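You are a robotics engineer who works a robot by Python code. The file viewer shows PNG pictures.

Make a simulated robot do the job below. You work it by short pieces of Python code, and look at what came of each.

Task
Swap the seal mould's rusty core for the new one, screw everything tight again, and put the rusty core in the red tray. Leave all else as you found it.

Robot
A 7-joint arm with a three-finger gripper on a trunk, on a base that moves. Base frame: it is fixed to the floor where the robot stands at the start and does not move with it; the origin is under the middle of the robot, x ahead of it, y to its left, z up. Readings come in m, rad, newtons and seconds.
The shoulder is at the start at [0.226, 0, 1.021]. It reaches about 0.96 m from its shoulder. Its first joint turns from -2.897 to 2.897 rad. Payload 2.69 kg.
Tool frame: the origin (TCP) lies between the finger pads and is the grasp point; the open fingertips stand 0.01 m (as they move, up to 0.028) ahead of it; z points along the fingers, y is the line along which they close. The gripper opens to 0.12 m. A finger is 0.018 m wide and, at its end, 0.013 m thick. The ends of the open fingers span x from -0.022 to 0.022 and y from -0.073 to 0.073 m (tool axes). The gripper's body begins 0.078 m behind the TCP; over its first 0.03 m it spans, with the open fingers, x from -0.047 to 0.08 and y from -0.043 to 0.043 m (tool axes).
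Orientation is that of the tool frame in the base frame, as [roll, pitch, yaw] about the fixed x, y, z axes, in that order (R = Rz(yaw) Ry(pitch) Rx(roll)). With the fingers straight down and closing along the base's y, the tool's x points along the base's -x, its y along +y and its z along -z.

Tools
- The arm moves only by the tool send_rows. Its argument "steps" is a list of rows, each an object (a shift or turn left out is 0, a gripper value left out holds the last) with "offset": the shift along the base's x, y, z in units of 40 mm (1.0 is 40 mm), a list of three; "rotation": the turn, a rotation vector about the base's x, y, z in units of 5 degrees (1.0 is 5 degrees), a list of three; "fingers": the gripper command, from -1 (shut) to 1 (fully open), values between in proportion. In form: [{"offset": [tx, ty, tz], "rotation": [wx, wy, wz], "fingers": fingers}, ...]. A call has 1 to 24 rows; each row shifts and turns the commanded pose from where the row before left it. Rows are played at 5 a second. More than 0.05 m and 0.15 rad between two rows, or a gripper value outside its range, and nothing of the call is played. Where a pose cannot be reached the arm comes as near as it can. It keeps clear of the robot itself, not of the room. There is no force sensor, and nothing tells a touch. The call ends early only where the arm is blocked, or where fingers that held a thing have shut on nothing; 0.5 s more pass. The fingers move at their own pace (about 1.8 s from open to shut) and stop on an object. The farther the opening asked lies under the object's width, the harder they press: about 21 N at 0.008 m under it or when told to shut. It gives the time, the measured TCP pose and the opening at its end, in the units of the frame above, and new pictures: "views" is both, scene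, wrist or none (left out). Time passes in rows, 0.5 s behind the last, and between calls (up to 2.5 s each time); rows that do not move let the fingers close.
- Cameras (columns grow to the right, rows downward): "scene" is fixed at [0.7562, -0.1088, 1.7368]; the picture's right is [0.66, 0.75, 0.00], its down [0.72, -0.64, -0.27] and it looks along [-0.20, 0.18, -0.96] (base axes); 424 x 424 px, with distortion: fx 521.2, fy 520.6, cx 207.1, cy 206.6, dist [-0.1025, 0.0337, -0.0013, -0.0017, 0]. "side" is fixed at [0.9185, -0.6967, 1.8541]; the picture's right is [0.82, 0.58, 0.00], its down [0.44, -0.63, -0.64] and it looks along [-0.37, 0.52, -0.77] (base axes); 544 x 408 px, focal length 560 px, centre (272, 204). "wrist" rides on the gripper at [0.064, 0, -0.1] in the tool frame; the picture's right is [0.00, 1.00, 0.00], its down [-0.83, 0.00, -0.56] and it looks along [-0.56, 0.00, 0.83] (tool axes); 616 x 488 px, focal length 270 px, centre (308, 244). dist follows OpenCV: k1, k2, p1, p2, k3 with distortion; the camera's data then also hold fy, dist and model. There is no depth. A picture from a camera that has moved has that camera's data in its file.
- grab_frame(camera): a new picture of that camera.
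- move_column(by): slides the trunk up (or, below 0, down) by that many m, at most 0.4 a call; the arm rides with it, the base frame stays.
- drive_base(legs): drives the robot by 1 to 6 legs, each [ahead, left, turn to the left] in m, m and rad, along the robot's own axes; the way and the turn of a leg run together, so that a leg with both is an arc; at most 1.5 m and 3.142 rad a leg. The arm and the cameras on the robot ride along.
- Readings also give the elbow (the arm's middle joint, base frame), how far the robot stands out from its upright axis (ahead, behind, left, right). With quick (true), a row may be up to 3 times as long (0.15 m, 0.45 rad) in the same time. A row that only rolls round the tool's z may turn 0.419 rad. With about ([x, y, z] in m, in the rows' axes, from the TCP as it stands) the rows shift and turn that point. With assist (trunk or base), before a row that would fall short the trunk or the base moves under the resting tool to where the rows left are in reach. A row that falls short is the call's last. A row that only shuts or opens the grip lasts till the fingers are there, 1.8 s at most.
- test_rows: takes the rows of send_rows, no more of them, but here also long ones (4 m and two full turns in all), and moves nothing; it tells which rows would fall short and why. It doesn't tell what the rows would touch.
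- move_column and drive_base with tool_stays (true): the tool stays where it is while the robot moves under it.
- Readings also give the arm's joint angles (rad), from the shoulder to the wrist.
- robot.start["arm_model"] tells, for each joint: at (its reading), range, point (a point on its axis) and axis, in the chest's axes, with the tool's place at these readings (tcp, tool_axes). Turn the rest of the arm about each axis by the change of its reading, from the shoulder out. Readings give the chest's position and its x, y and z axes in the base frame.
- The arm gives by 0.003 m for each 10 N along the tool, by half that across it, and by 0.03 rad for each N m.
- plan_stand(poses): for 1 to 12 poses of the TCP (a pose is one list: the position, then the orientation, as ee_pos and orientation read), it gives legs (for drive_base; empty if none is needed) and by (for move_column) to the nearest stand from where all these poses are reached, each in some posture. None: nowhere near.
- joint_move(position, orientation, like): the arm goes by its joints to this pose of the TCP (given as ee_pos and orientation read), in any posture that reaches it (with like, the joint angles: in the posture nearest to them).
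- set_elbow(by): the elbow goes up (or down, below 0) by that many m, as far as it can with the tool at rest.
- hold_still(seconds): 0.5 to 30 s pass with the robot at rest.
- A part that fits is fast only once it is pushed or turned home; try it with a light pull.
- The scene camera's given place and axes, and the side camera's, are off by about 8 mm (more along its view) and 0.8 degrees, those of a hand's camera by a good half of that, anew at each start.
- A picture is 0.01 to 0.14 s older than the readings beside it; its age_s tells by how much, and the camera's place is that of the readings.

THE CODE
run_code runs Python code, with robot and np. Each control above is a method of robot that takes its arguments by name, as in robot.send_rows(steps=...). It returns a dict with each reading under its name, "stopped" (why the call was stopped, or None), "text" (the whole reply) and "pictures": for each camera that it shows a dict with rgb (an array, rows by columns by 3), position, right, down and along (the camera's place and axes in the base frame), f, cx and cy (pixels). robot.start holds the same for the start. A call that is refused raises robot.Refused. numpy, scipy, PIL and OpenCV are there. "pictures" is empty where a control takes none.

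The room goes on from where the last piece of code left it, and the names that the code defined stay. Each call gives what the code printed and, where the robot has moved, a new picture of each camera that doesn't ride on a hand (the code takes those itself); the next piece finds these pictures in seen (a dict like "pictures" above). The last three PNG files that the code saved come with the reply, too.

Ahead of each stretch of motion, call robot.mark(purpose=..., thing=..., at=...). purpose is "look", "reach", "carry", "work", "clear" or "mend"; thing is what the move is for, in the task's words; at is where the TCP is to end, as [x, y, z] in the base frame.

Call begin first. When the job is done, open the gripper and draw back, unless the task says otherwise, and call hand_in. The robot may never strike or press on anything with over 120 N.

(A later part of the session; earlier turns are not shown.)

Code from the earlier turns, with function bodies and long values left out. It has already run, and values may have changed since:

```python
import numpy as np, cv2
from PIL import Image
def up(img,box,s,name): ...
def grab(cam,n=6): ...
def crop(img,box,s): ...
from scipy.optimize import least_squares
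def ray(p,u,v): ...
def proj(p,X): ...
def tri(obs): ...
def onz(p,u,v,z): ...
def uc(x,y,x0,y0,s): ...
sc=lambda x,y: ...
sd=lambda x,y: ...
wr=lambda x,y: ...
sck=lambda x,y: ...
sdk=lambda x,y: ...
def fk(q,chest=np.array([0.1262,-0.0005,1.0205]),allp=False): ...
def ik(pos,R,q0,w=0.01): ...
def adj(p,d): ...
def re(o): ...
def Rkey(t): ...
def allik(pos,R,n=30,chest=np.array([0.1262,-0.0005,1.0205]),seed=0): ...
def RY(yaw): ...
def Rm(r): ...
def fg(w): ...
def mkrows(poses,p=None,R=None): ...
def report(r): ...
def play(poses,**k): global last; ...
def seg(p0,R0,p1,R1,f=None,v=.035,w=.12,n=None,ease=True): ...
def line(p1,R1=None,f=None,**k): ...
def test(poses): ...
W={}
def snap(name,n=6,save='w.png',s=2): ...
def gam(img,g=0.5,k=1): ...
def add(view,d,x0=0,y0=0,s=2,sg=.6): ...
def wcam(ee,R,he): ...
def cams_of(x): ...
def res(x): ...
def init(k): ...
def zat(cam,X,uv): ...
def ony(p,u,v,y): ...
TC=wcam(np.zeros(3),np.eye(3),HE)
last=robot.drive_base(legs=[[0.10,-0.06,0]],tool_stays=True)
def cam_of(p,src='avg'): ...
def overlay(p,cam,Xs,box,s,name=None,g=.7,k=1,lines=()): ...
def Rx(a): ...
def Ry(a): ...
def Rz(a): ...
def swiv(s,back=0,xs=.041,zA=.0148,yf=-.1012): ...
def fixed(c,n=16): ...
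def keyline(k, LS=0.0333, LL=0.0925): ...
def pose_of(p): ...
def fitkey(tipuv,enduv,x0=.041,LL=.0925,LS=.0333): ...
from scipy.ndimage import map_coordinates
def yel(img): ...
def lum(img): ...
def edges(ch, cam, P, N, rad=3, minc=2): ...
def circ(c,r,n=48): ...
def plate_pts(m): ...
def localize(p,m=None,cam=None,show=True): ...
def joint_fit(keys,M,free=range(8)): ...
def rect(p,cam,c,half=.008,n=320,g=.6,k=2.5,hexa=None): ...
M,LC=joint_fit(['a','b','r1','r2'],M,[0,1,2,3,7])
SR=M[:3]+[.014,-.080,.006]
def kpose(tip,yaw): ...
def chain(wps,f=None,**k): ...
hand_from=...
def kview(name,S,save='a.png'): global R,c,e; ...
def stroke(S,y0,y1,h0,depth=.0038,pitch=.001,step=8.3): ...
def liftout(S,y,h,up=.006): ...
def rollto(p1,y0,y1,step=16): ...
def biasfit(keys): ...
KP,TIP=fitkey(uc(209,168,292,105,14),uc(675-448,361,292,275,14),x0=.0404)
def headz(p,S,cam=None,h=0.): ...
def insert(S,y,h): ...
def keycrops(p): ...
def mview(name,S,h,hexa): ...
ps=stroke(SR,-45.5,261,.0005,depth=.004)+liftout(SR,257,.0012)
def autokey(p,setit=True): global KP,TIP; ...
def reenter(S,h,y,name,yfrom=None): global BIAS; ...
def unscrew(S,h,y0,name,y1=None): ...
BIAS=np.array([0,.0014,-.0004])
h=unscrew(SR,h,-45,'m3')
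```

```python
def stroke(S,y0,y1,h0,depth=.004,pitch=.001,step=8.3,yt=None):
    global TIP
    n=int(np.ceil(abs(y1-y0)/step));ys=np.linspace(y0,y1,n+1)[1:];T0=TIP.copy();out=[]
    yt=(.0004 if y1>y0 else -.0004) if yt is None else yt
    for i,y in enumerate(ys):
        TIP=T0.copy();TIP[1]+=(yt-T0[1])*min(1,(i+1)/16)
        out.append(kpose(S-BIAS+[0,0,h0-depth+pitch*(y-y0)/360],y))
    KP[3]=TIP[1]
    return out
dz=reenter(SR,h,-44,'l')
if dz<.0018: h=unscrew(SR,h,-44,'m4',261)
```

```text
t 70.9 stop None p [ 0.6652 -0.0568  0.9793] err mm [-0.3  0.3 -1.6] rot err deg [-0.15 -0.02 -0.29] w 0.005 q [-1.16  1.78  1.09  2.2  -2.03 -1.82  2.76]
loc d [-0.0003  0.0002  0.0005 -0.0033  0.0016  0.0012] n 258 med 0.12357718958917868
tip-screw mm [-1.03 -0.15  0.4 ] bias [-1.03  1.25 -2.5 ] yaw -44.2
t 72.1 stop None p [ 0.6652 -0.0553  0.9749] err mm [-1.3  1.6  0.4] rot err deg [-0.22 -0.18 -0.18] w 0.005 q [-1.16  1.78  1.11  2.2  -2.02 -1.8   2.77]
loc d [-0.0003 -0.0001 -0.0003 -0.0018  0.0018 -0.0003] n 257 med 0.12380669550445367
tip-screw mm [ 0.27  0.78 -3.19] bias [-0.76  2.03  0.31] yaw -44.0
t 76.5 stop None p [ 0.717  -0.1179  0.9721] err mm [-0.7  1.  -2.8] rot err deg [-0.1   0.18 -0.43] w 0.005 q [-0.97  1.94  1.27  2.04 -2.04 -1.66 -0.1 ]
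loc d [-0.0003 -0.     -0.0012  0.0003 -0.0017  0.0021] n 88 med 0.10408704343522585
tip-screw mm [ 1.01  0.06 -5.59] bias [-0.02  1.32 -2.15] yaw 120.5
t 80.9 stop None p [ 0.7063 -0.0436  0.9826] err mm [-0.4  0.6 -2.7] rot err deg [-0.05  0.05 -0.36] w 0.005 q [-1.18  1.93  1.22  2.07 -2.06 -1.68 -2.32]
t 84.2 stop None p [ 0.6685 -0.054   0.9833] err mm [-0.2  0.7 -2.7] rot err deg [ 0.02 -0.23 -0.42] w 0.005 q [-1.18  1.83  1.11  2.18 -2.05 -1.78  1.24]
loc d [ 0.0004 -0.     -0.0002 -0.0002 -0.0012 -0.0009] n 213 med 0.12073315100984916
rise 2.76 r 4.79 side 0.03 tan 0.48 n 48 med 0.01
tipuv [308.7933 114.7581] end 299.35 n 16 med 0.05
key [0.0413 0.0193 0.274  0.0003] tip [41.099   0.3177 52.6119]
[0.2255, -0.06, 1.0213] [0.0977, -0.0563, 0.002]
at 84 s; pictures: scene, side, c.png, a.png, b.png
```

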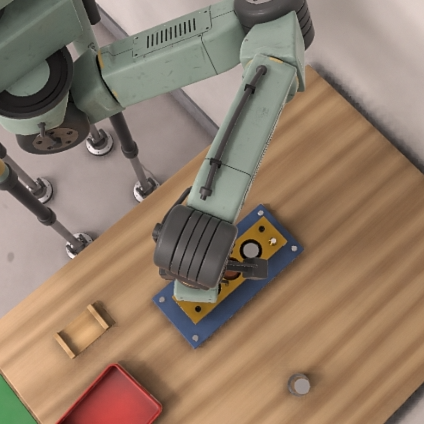

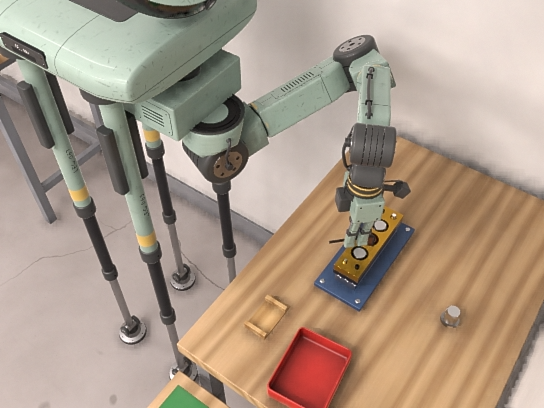

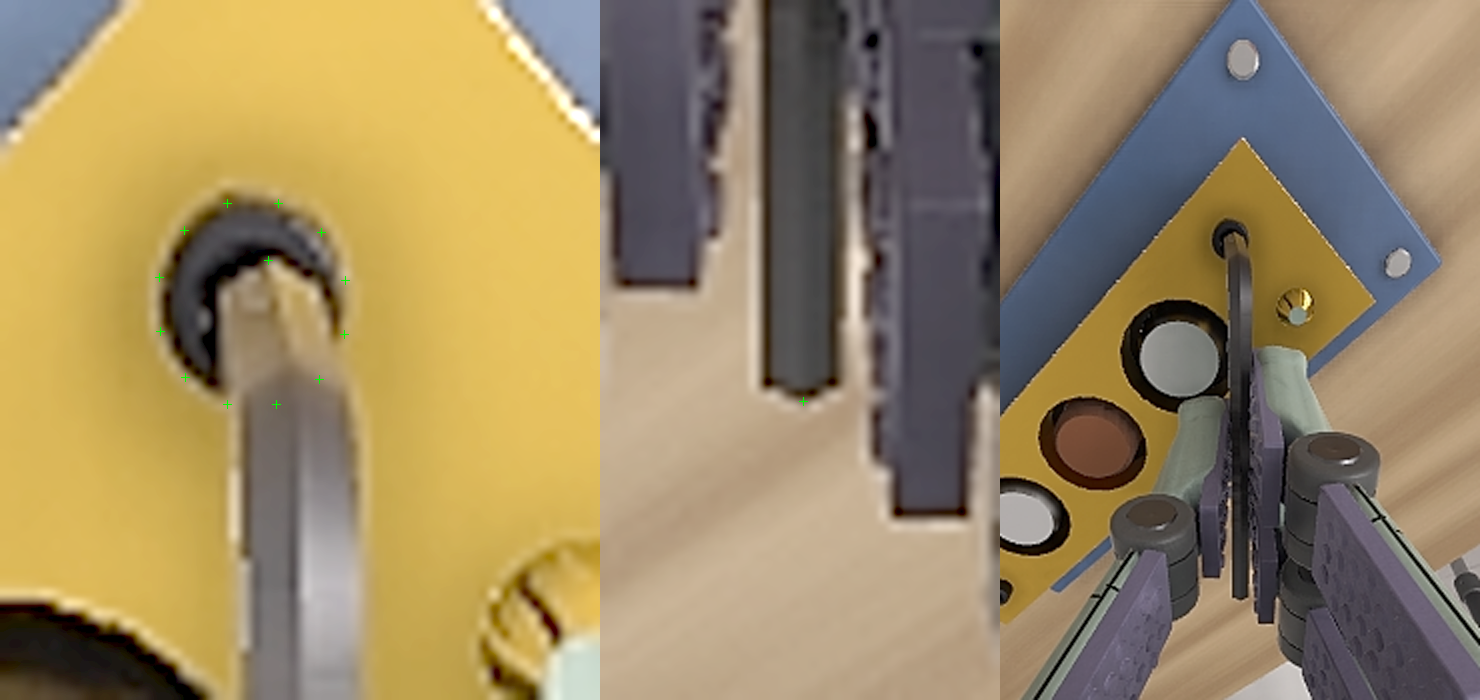

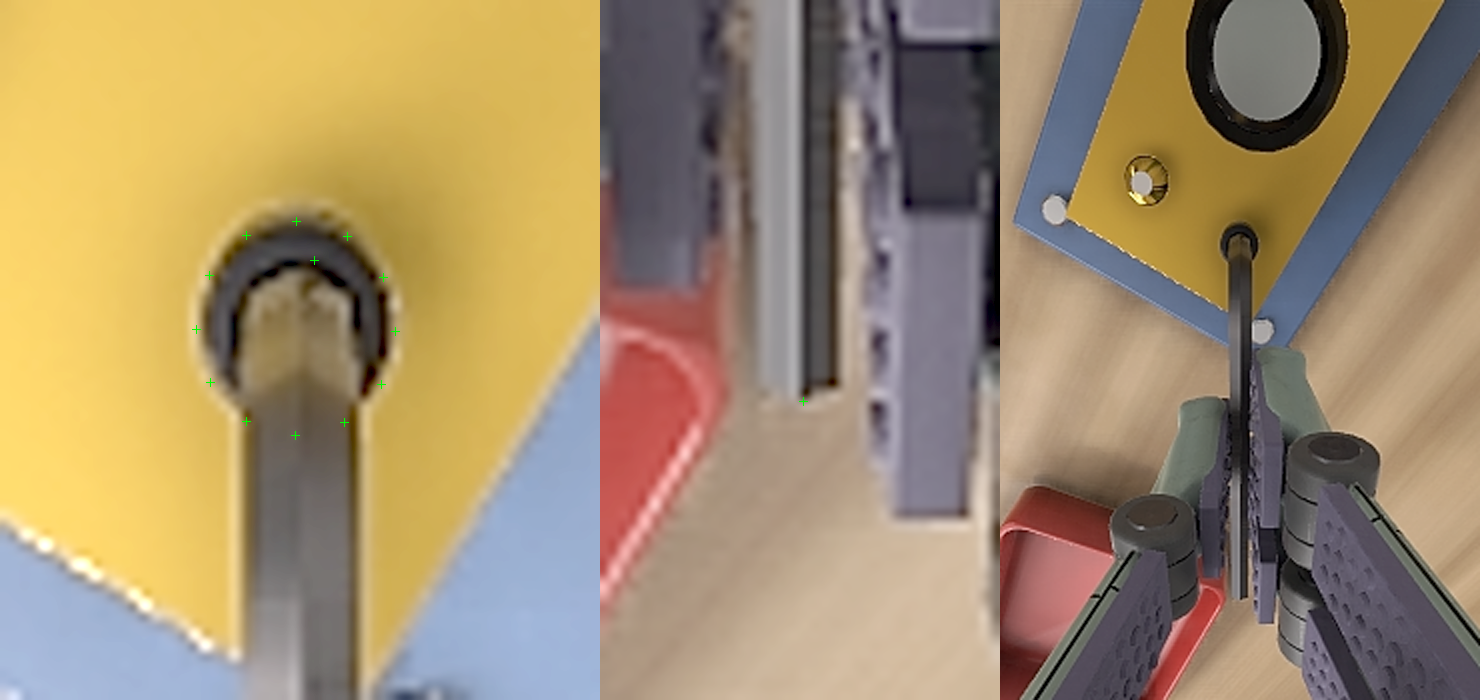

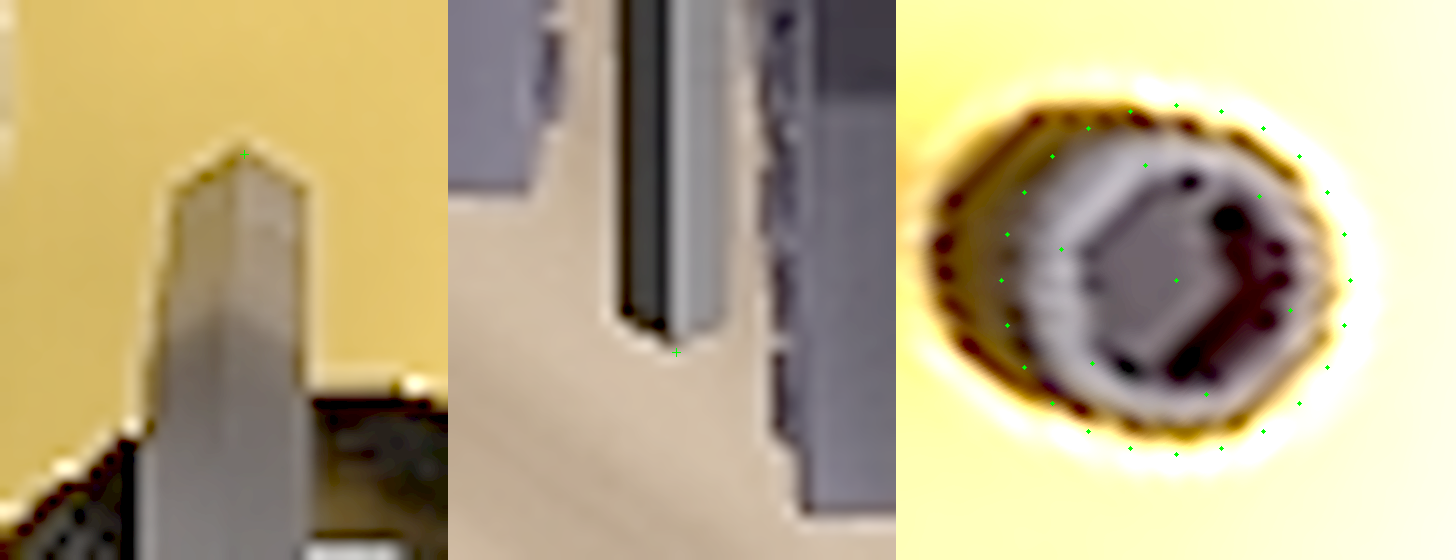

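```python
def bias_of(p):
    e,R=hand_from(p['loc']);return e+R@TIP-p['cmd'][0]-p['cmd'][1]@TIP
def reenter(S,h,y,name,prev,yfrom=None):
    global BIAS
    yfrom=y+90 if yfrom is None else yfrom
    BIAS=bias_of(W[prev]);print('prev bias',BIAS*1e3)
    play(rollto(kpose(S-BIAS+[0,0,h+.005],y)[0],yfrom,y)+[kpose(S-BIAS+[0,0,h+.0025],y)],quick=True)
    b=kview(name+'0',S+[0,0,h],'c.png');BIAS=np.r_[b[:2],(2*b[2]+BIAS[2])/3]
    play(insert(S,y,h));b=kview(name+'1',S+[0,0,h],'c.png');print('dz',(b[2]-BIAS[2])*1e3);return b[2]-BIAS[2]
dz=reenter(SR,h,-45,'n','m4')
if dz<.002: h=unscrew(SR,h,-45,'m5',261)
```

```text
prev bias [ 0.2375  0.2773 -3.6787]
t 86.1 stop None p [ 0.6673 -0.0517  0.9809] err mm [ 0.2  1.8 -3.8] rot err deg [-0.19  0.02 -0.32] w 0.005 q [-1.15  1.76  1.08  2.19 -2.03 -1.83  2.79]
loc d [ 0.0004  0.0003 -0.0007 -0.0013  0.0012  0.0008] n 254 med 0.11866295677857153
tip-screw mm [-0.48 -0.08  2.5 ] bias [-0.24  0.2  -3.68] yaw -45.1
t 87.8 stop None p [ 0.6671 -0.0543  0.9746] err mm [-0.4 -0.9 -3.6] rot err deg [-0.11  0.02 -0.15] w 0.005 q [-1.16  1.76  1.1   2.2  -2.02 -1.82  2.79]
loc d [-0.0004  0.0004 -0.0002 -0.001   0.0016  0.    ] n 256 med 0.12355706221406944
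tip-screw mm [-0.18  0.06 -3.52] bias [-0.42  0.26 -3.19] yaw -45.0
dz 0.48490018751745634
t 92.1 stop None p [ 0.7167 -0.1177  0.9762] err mm [-0.1  0.7 -2.5] rot err deg [-0.33 -0.22 -0.2 ] w 0.005 q [-0.97  1.94  1.26  2.04 -2.04 -1.66 -0.1 ]
loc d [-0.0004  0.0003  0.0002 -0.0001 -0.0001 -0.0003] n 88 med 0.1169673971193857
tip-screw mm [ 0.36 -0.18 -3.77] bias [ 0.12  0.02 -3.51] yaw 120.4
t 96.5 stop None p [ 0.7071 -0.0432  0.9847] err mm [ 1.1 -0.5 -4.3] rot err deg [-0.13  0.18 -0.3 ] w 0.005 q [-1.18  1.93  1.21  2.06 -2.06 -1.69 -2.31]
t 99.9 stop None p [ 0.6678 -0.0544  0.9854] err mm [ 0.2 -1.  -4.3] rot err deg [-0.07 -0.31 -0.31] w 0.005 q [-1.18  1.83  1.1   2.18 -2.05 -1.78  1.24]
loc d [-0.0001  0.0001  0.      0.0002 -0.0014 -0.0007] n 212 med 0.12206493375726556
rise 3.34 r 4.83 side -0.01 tan 0.48 n 48 med 0.12
tipuv [308.1033 115.0499] end 299.75 n 16 med 0.02
key [ 0.0414  0.0197  0.8016 -0.    ] tip [40.906  -0.0384 52.9833]
[0.2252, -0.0601, 1.0213] [0.0977, -0.0563, 0.002]
at 100 s; pictures: scene, side, c.png, a.png, b.png
```

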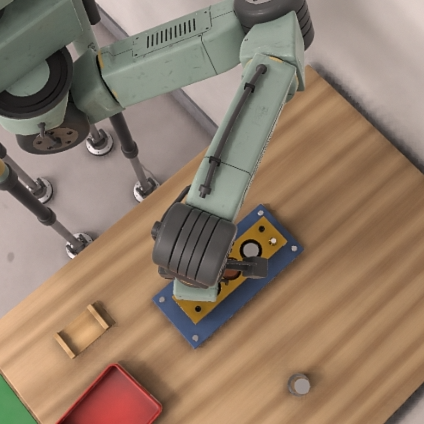

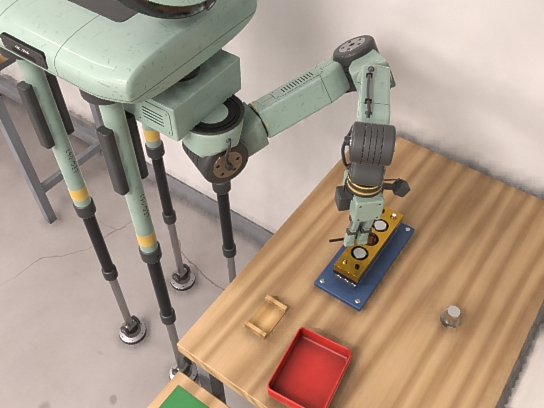

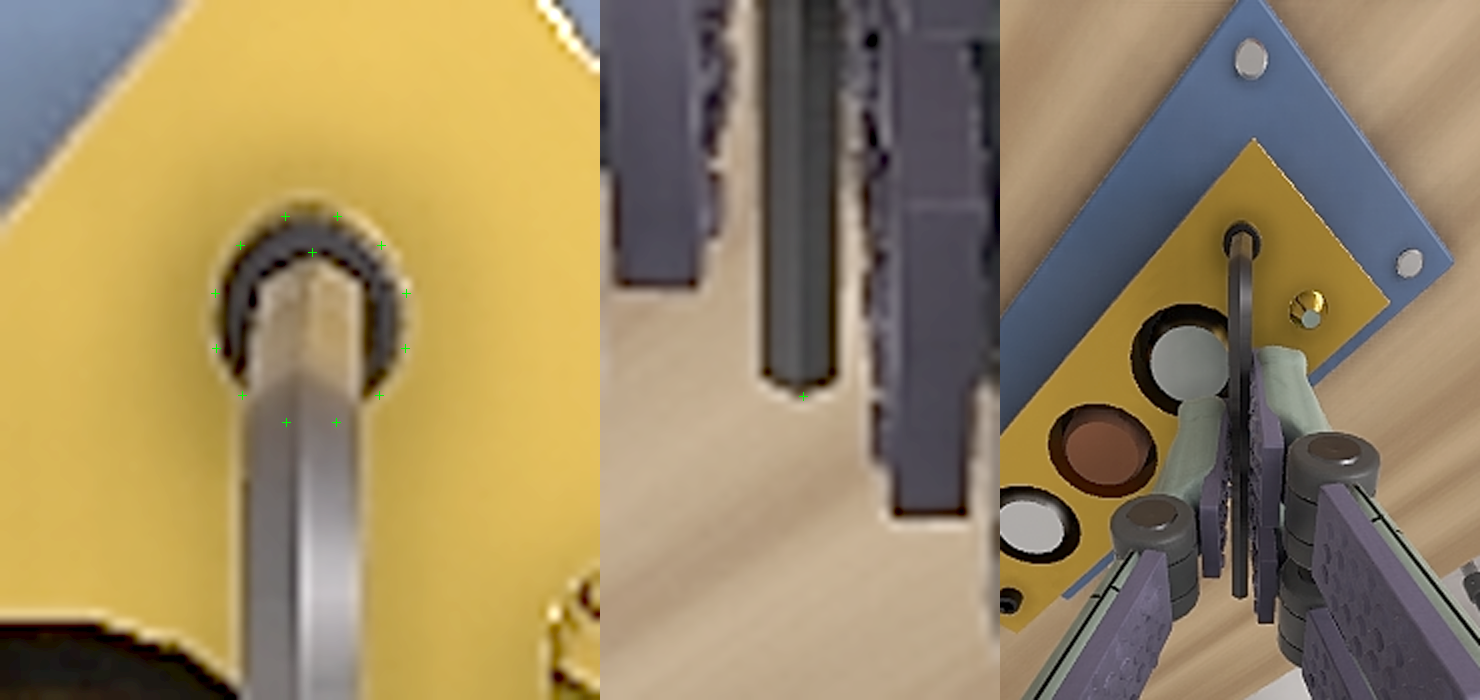

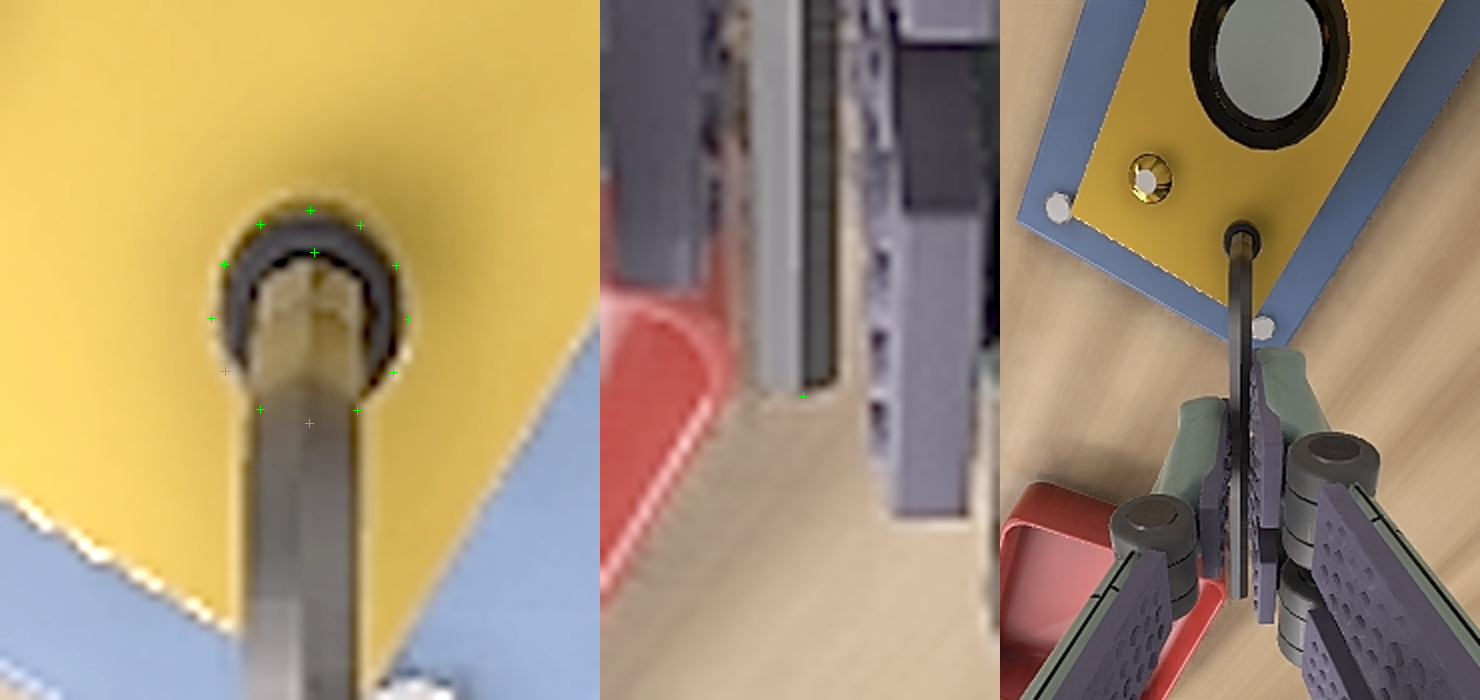

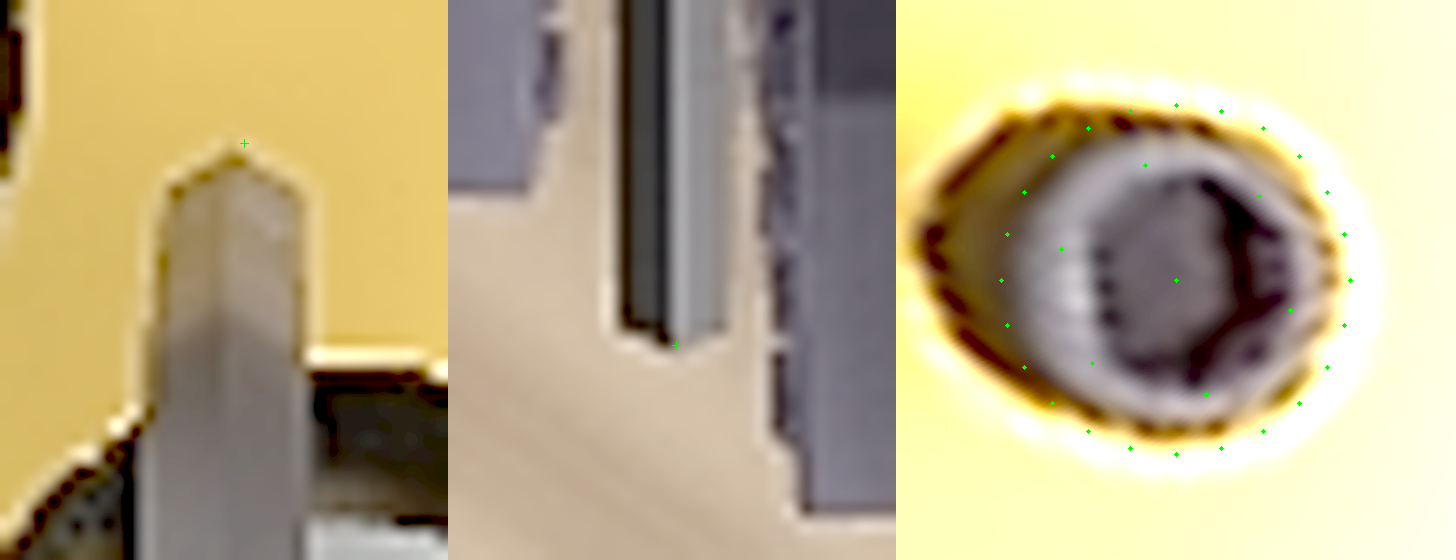

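```python
def headz(p,S,cam=None,h=0.):
    cam=p['loc'] if cam is None else cam;ch=-p['rgb'][...,0].astype(float)
    d=S-cam['position'];d[2]=0;tn=np.linalg.norm(d)/(cam['position'][2]-S[2]);d/=np.linalg.norm(d);t=np.cross(d,[0,0,1.]);N=circ(S,1,72)[1];N=N[N@d>0]
    def pp(x):
        P=S+.00479*N+x[1]*t;P[:,2]=M[2]+x[0]+.0057;return P
    x=np.array([h,0])
    for rad in(3,2,1.5):
        E,n,ok=edges(ch,cam,pp(x),N,rad,5)
        r=least_squares(lambda x:((proj(cam,pp(x)[ok])-E[ok])*n[ok]).sum(1)/.3,x,loss='cauchy',x_scale=.001);x=r.x
    print('rise %.2f side %.2f'%tuple(x*1e3),'tan %.2f'%tn,'n',ok.sum(),'med %.2f'%(np.median(abs(r.fun))*.3));return x[0]
hs=[headz(W['m%d'%i],SR,h=.0008*i-.0005) for i in range(1,6)]
t=[rect(W['m%d'%i],W['m%d'%i]['loc'],SR+[0,0,hs[i-1]-.0003],n=300,half=.006,k=2.) for i in range(1,6)]
t2=[gam(crop(W['m%d'%i]['rgb'],(360,172,390,202),10),.6,1.3) for i in range(1,6)]
Image.fromarray(np.vstack([np.hstack(t),np.hstack(t2)])).save('a.png')
```

```text
rise 0.20 side -0.01 tan 0.49 n 36 med 0.11
rise 1.06 side 0.01 tan 0.48 n 36 med 0.06
rise 2.09 side 0.02 tan 0.47 n 36 med 0.11
rise 2.81 side 0.00 tan 0.48 n 36 med 0.00
rise 3.57 side -0.01 tan 0.48 n 36 med 0.10
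at 100 s; pictures: a.png
```

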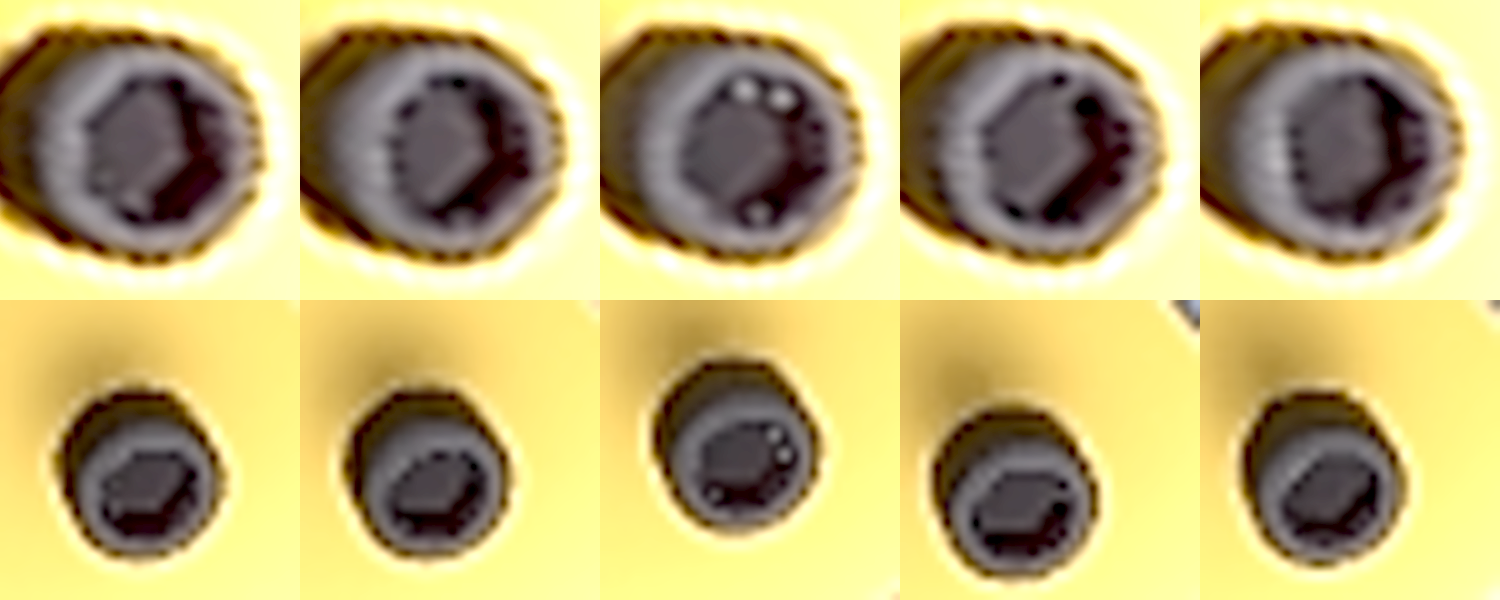

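```python
h=hs[-1]
dz=reenter(SR,h,-51,'o','m5',45)
if dz<.002: h=unscrew(SR,h,-51,'m6',266)
```

```text
prev bias [ 0.5537 -0.5974 -4.8548]
t 101.9 stop None p [ 0.6676 -0.0503  0.9822] err mm [-2.2 -0.2 -4.9] rot err deg [-0.21  0.17 -0.45] w 0.005 q [-1.14  1.74  1.07  2.18 -2.01 -1.87  2.89]
loc d [-0.0008 -0.001  -0.0008 -0.0005  0.0006  0.0021] n 221 med 0.12572926771930162
tip-screw mm [-1.07 -0.28  2.12] bias [-0.52 -0.87 -5.24] yaw -51.4
t 103.0 stop None p [ 0.6712 -0.0495  0.976 ] err mm [ 0.3  0.4 -4.8] rot err deg [-0.21  0.17 -0.34] w 0.005 q [-1.14  1.73  1.08  2.18 -2.   -1.86  2.89]
loc d [ 0.0006 -0.0001 -0.0009 -0.0021  0.0012  0.0012] n 219 med 0.12496441173192022
tip-screw mm [ 0.55  0.04 -3.29] bias [ 0.03 -0.83 -4.4 ] yaw -51.2
dz 0.7081072121258858
t 107.5 stop None p [ 0.7117 -0.12    0.9771] err mm [ 0.4 -0.2 -4.2] rot err deg [ 0.3   0.02 -0.12] w 0.005 q [-0.96  1.92  1.24  2.05 -2.03 -1.69  0.02]
loc d [-0.0002  0.     -0.0004  0.0001  0.0001 -0.0029] n 89 med 0.10908533800747447
tip-screw mm [ 0.93  0.66 -3.57] bias [ 0.41 -0.21 -4.73] yaw 111.6
t 112.4 stop None p [ 0.7029 -0.0405  0.9871] err mm [ 0.2  0.7 -4.5] rot err deg [ 0.13  0.13 -0.09] w 0.005 q [-1.19  1.93  1.21  2.07 -2.06 -1.69 -2.41]
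t 115.7 stop None p [ 0.6648 -0.0556  0.9847] err mm [-0.8 -0.6 -7.6] rot err deg [-0.08 -0.28 -0.1 ] w 0.005 q [-1.17  1.82  1.09  2.19 -2.05 -1.79  1.14]
loc d [ 0.0003 -0.     -0.0005  0.0001  0.0001 -0.0023] n 202 med 0.11976549937463284
rise 3.61 side -0.03 tan 0.48 n 36 med 0.11
tipuv [309.3964 114.2911] end 298.95 n 16 med 0.05
key [0.0415 0.0195 0.4084 0.0006] tip [41.2969  0.6274 52.7754]
[0.226, -0.061, 1.0218] [0.0977, -0.0563, 0.002]
at 116 s; pictures: scene, side, c.png, a.png, b.png
```

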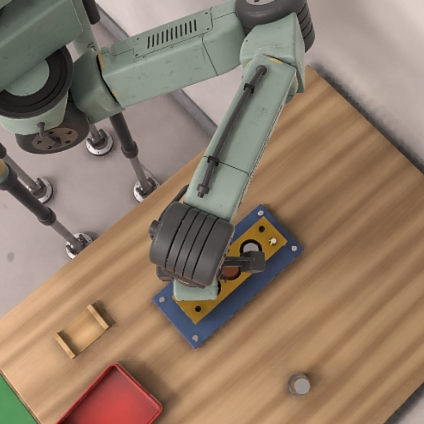

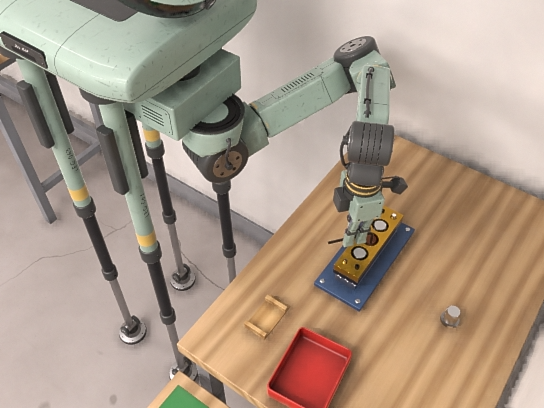

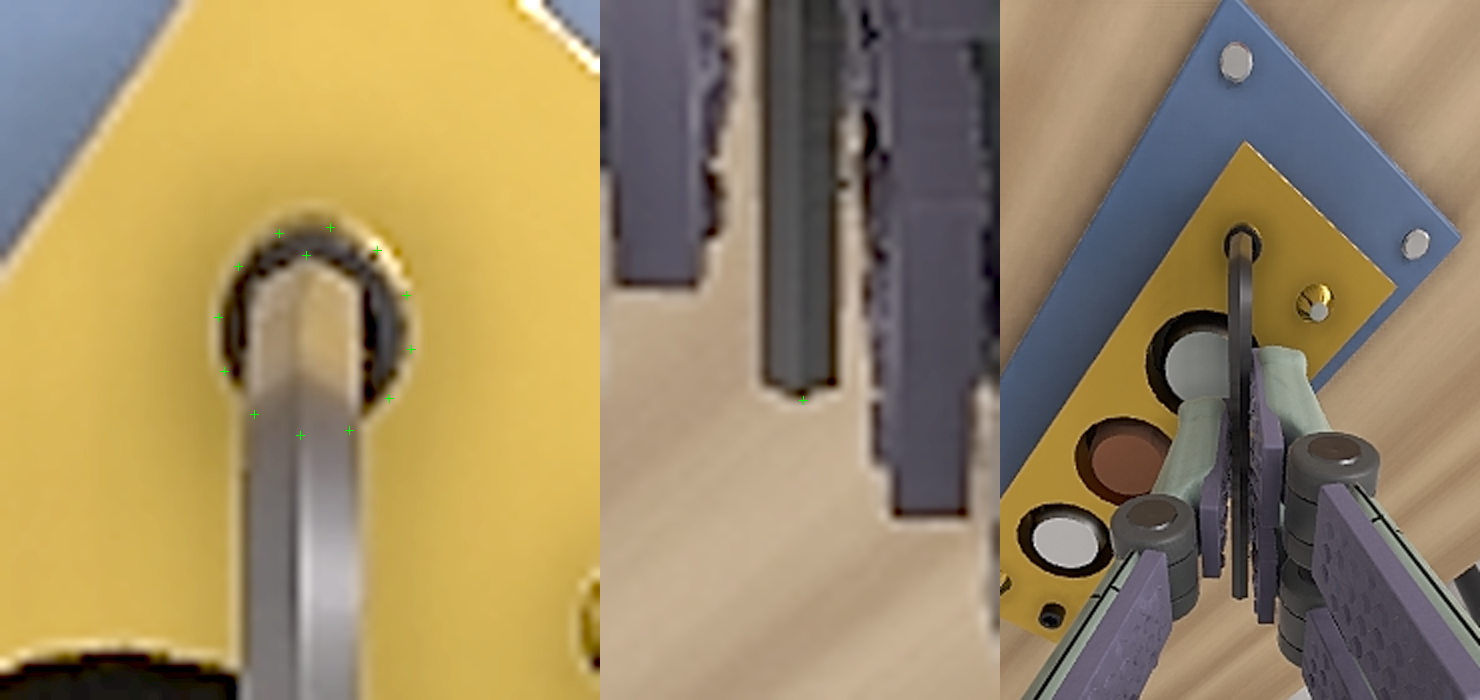

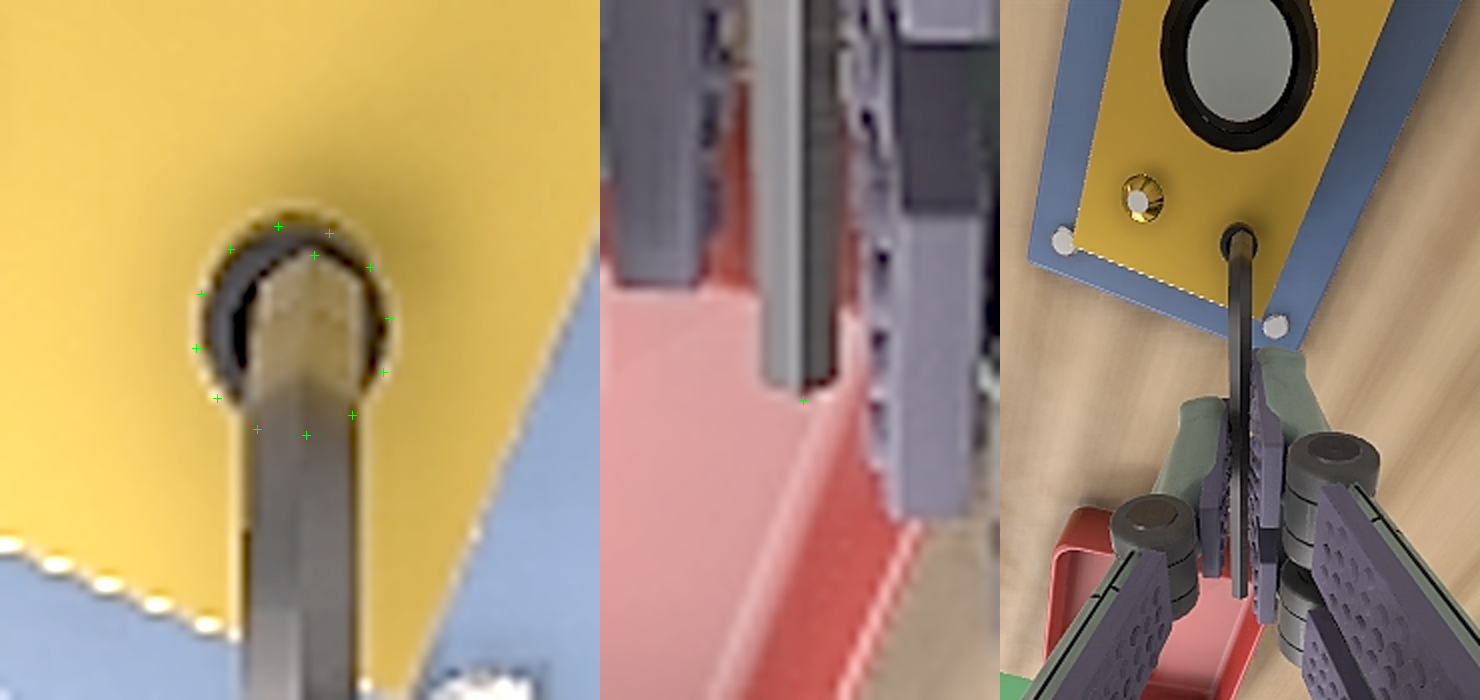

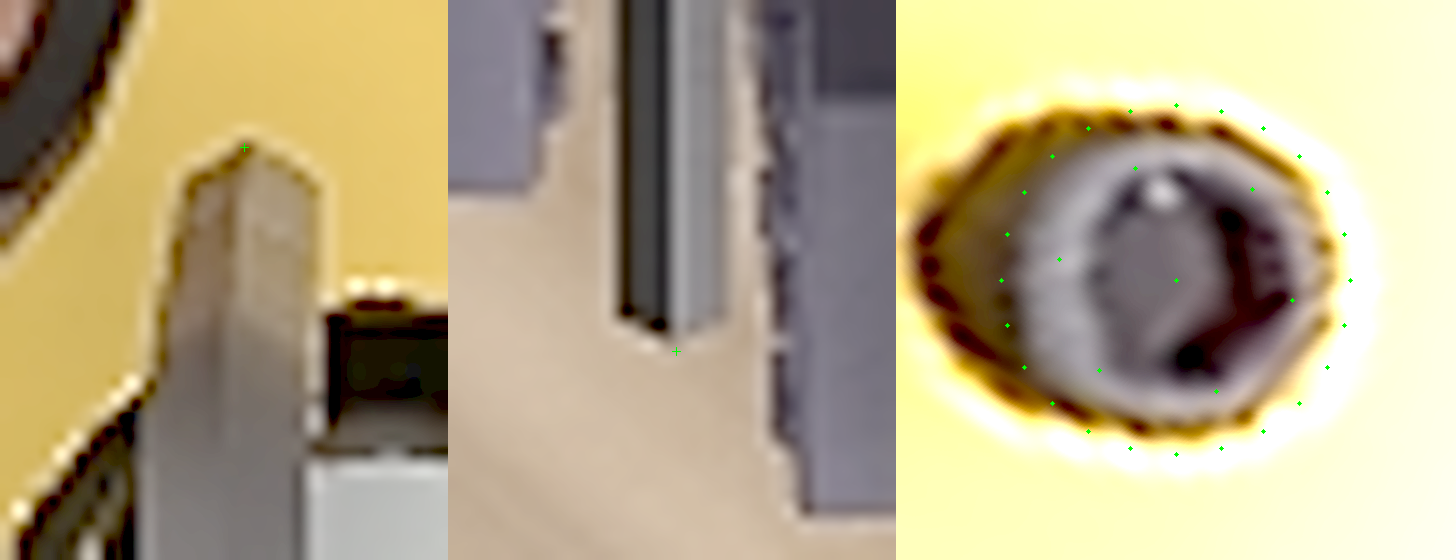

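```python
def headfit(p,S,h):
    cam=p['loc'];ch=-p['rgb'][...,0].astype(float);e,R=hand_from(cam);N=circ(S,1,72)[1];N=N[N@R[:,0]>-.5]
    d=S-cam['position'];d[2]=0;far=N@d>0
    def pp(x):
        P=S+x[2]*N+x[0]*R[:,0]+x[1]*R[:,1];P[:,2]=M[2]+h+np.where(far,.0057,.0002);return P
    x=np.array([0,0,.0048])
    for rad in(3,2,1.5):
        E,n,ok=edges(ch,cam,pp(x),N,rad,5)
        x=least_squares(lambda x:((proj(cam,pp(x)[ok])-E[ok])*n[ok]).sum(1)/.3,x,loss='cauchy',x_scale=.001).x
    return (x*1e3).round(2),e[2].round(4)
ks=[('i2',0),('i3',.0001),('j1',.0003),('k1',.0011),('m3s',.0016),('l1',.002),('m4s',.0024),('n0',.0028),('n1',.0028),('m5s',.0032),('o0',.0036),('o1',.0036),('m6s',.0036)]
for k,hh in ks:print(k,headfit(W[k],SR,hh))
t=[gam(crop(W[k]['rgb'],(292,104,324,140),11),.5,1.6) for k in ['n0','n1','m5s','m4s','o0','o1','m6s','l1']]
Image.fromarray(np.vstack([np.hstack(t[:4]),np.hstack(t[4:])])).save('a.png')
```

```text
i2 (array([-0.04, -0.11,  4.65]), np.float64(0.9733))
i3 (array([0.1 , 0.01, 4.78]), np.float64(0.9715))
j1 (array([-0.04, -0.06,  4.74]), np.float64(0.972))
k1 (array([-0.3 , -0.07,  4.75]), np.float64(0.9729))
m3s (array([0.07, 0.03, 4.78]), np.float64(0.9731))
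l1 (array([-0.28, -0.17,  4.7 ]), np.float64(0.9747))
m4s (array([-0.2 , -0.03,  4.76]), np.float64(0.9728))
n0 (array([-0.15, -0.01,  4.76]), np.float64(0.981))
n1 (array([-0.39, -0.11,  4.74]), np.float64(0.975))
m5s (array([0.02, 0.04, 4.73]), np.float64(0.9753))
o0 (array([-0.53, -0.13,  4.74]), np.float64(0.9818))
o1 (array([-0.43, -0.11,  4.72]), np.float64(0.9765))
m6s (array([-0.03,  0.06,  4.77]), np.float64(0.9764))
at 116 s; pictures: a.png
```

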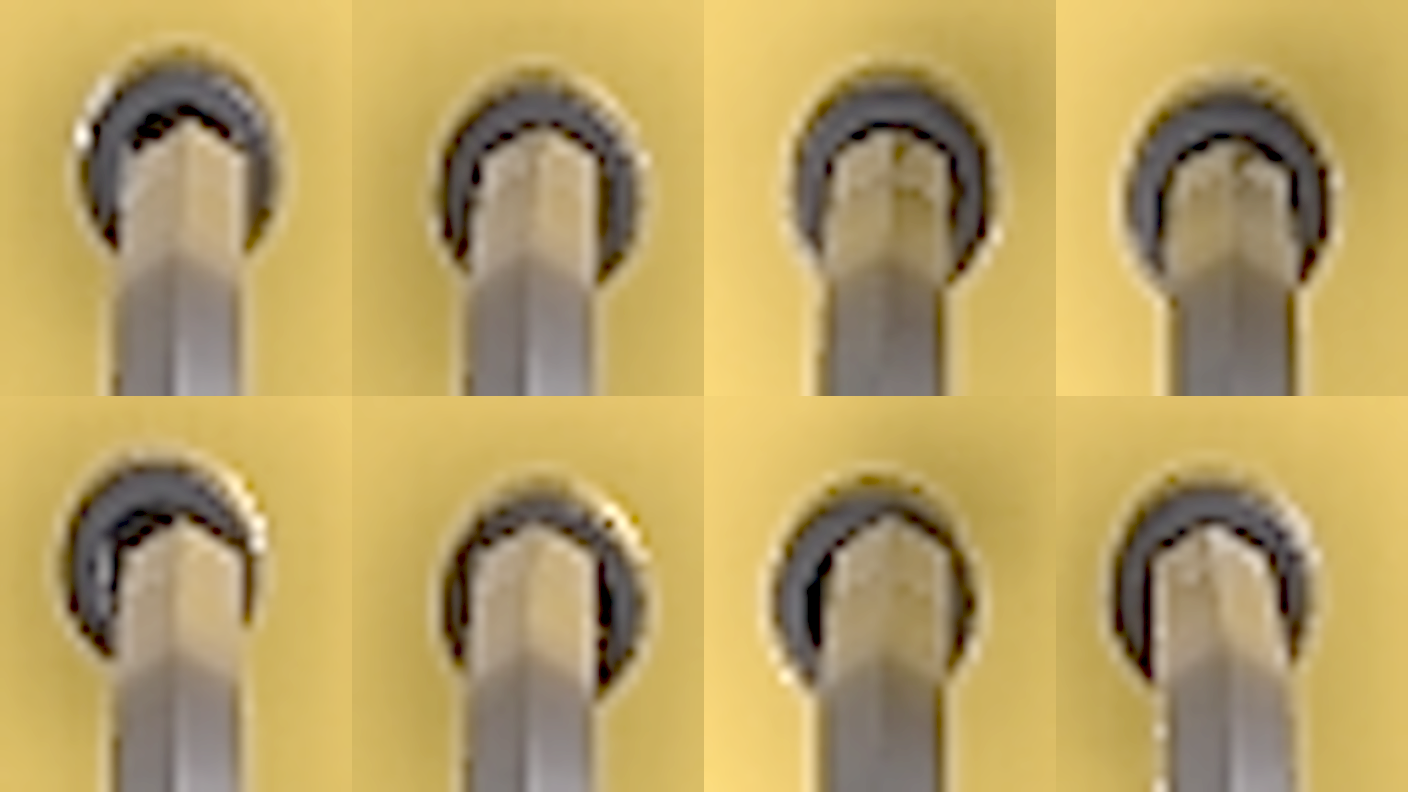

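```python
_kl=keyline
def keyline(k,LS=.0304,LL=.0925):return _kl(k,LS,LL)
autokey(W['m6']);autokey(W['m6'])
DEP=.0032
def insert(S,y,h):return [kpose(S-BIAS+[0,0,h+z],y) for z in(.001,-.0005,-.002,-DEP)]
def liftout(S,y,h,up=.005):return [kpose(S-BIAS+[0,0,h+z],y) for z in(-.0025,.0005,up)]
def reenter(S,h,y,name,prev,yfrom=None):
    global BIAS
    yfrom=y+90 if yfrom is None else yfrom
    BIAS=bias_of(W[prev]);print('prev bias',BIAS*1e3)
    play(rollto(kpose(S-BIAS+[0,0,h+.0045],y)[0],yfrom,y)+[kpose(S-BIAS+[0,0,h+.002],y)],quick=True)
    b=kview(name+'0',S+[0,0,h],'c.png');BIAS=np.r_[b[:2],(2*b[2]+BIAS[2])/3]
    play(insert(S,y,h));b=kview(name+'1',S+[0,0,h],'c.png');print('dz',(b[2]-BIAS[2])*1e3);return b[2]-BIAS[2]
e,R=hand_from(W['m6']['loc']);print('tip now',e+R@TIP)
robot.mark(purpose='mend',thing='right screw of the seal mould',at=[float(v) for v in kpose(SR,261)[0]])
dz=reenter(SR,h,-50,'p','m6',50)
```

```text
tipuv [309.413  114.2916] end 298.95 n 16 med 0.09
key [0.042  0.0195 0.59   0.0006] tip [41.7027  0.6323 49.8825]
tipuv [309.4296 114.3092] end 298.95 n 16 med 0.06
key [0.0422 0.0199 1.0086 0.0006] tip [41.6438  0.6413 50.2523]
tip now [ 0.6929 -0.0242  0.9353]
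prev bias [ 0.055  -0.6405 -6.7555]
t 117.7 stop None p [ 0.6698 -0.0493  0.9794] err mm [ 0.   0.3 -6.4] rot err deg [-0.08  0.28 -0.13] w 0.005 q [-1.16  1.77  1.1   2.18 -2.02 -1.83  2.89]
loc d [-0.0005 -0.0002 -0.0001 -0.0001  0.0007  0.0009] n 230 med 0.12435253970668199
tip-screw mm [0.07 0.43 2.05] bias [ 0.12 -0.21 -6.71] yaw -50.1
t 118.8 stop None p [ 0.671  -0.0495  0.974 ] err mm [ 1.3  0.5 -6.6] rot err deg [-0.08  0.28 -0.02] w 0.005 q [-1.17  1.77  1.11  2.19 -2.02 -1.81  2.89]
loc d [ 0.0001  0.0003 -0.0005 -0.0005  0.0028  0.0004] n 231 med 0.1252550189261064
tip-screw mm [-0.19 -0.01 -2.82] bias [-0.07 -0.23 -6.34] yaw -49.9
dz 0.37938964029604616
at 119 s; pictures: scene, side, c.png
```

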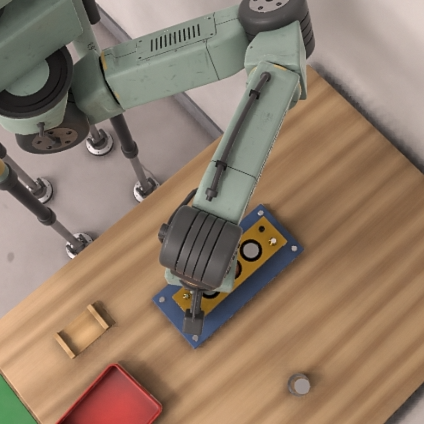

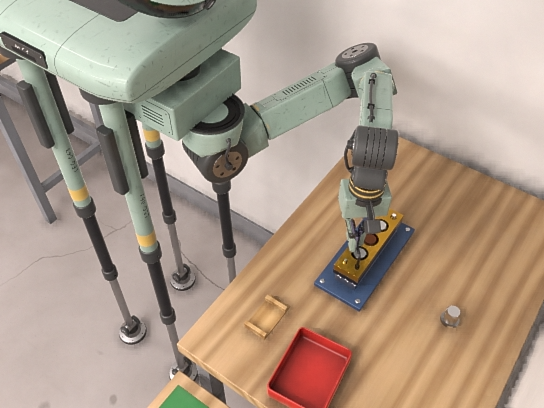

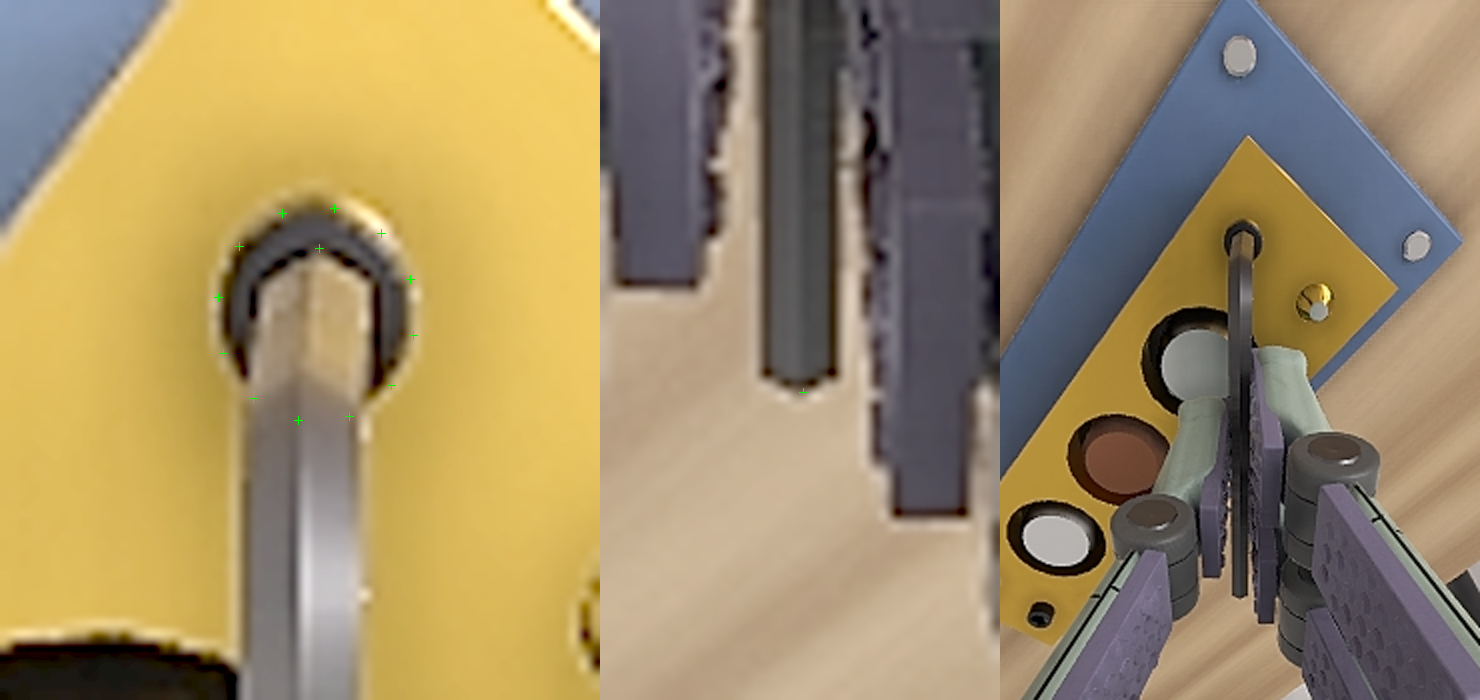

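```python
def unscrew(S,h,y0,name,y1=None,lag=9):
    y1=y0+300+lag if y1 is None else y1;yn=y1-300-lag
    ps=stroke(S,y0,y1,h,depth=DEP,yt=.0002)+liftout(S,y1-5,h+.0008)
    play(ps[:20]);kview(name+'s',S+[0,0,h+.0004]);play(ps[20:])
    play(rollto(kpose(S-BIAS+[0,0,h+.0075],yn)[0],y1-5,yn+90),quick=True)
    h2=mview(name,S,h+.0006,yn);autokey(W[name]);return h2
robot.mark(purpose='work',thing='right screw of the seal mould',at=[float(v) for v in kpose(SR,261)[0]])
h=unscrew(SR,h,-50,'m7',264)
```

```text
t 123.2 stop None p [ 0.7132 -0.121   0.9752] err mm [-0.4 -1.  -5.8] rot err deg [ 0.07 -0.01 -0.33] w 0.005 q [-0.96  1.93  1.25  2.05 -2.04 -1.67 -0.03]
loc d [ 0.     -0.0004 -0.0002  0.0008  0.0012 -0.001 ] n 86 med 0.12019969123230417
tip-screw mm [ 0.12  0.13 -3.01] bias [ 0.24 -0.08 -6.6 ] yaw 115.2
t 127.9 stop None p [ 0.7037 -0.0403  0.9824] err mm [-0.4  1.2 -7.2] rot err deg [ 0.1   0.19 -0.24] w 0.005 q [-1.18  1.93  1.22  2.07 -2.06 -1.69 -2.35]
t 131.2 stop None p [ 0.6657 -0.0532  0.9846] err mm [-1.  -0.5 -6.7] rot err deg [-0.06 -0.06 -0.48] w 0.005 q [-1.18  1.81  1.1   2.19 -2.05 -1.79  1.24]
loc d [ 0.0004 -0.0002  0.0002 -0.0004 -0.0021  0.0011] n 214 med 0.12275518584120633
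rise 4.48 side -0.04 tan 0.48 n 36 med 0.11
tipuv [308.3112 114.4187] end 298.95 n 16 med 0.03
key [0.0422 0.0201 1.2287 0.0001] tip [41.5637  0.0747 50.467 ]
at 131 s; pictures: scene, side, a.png, b.png
```

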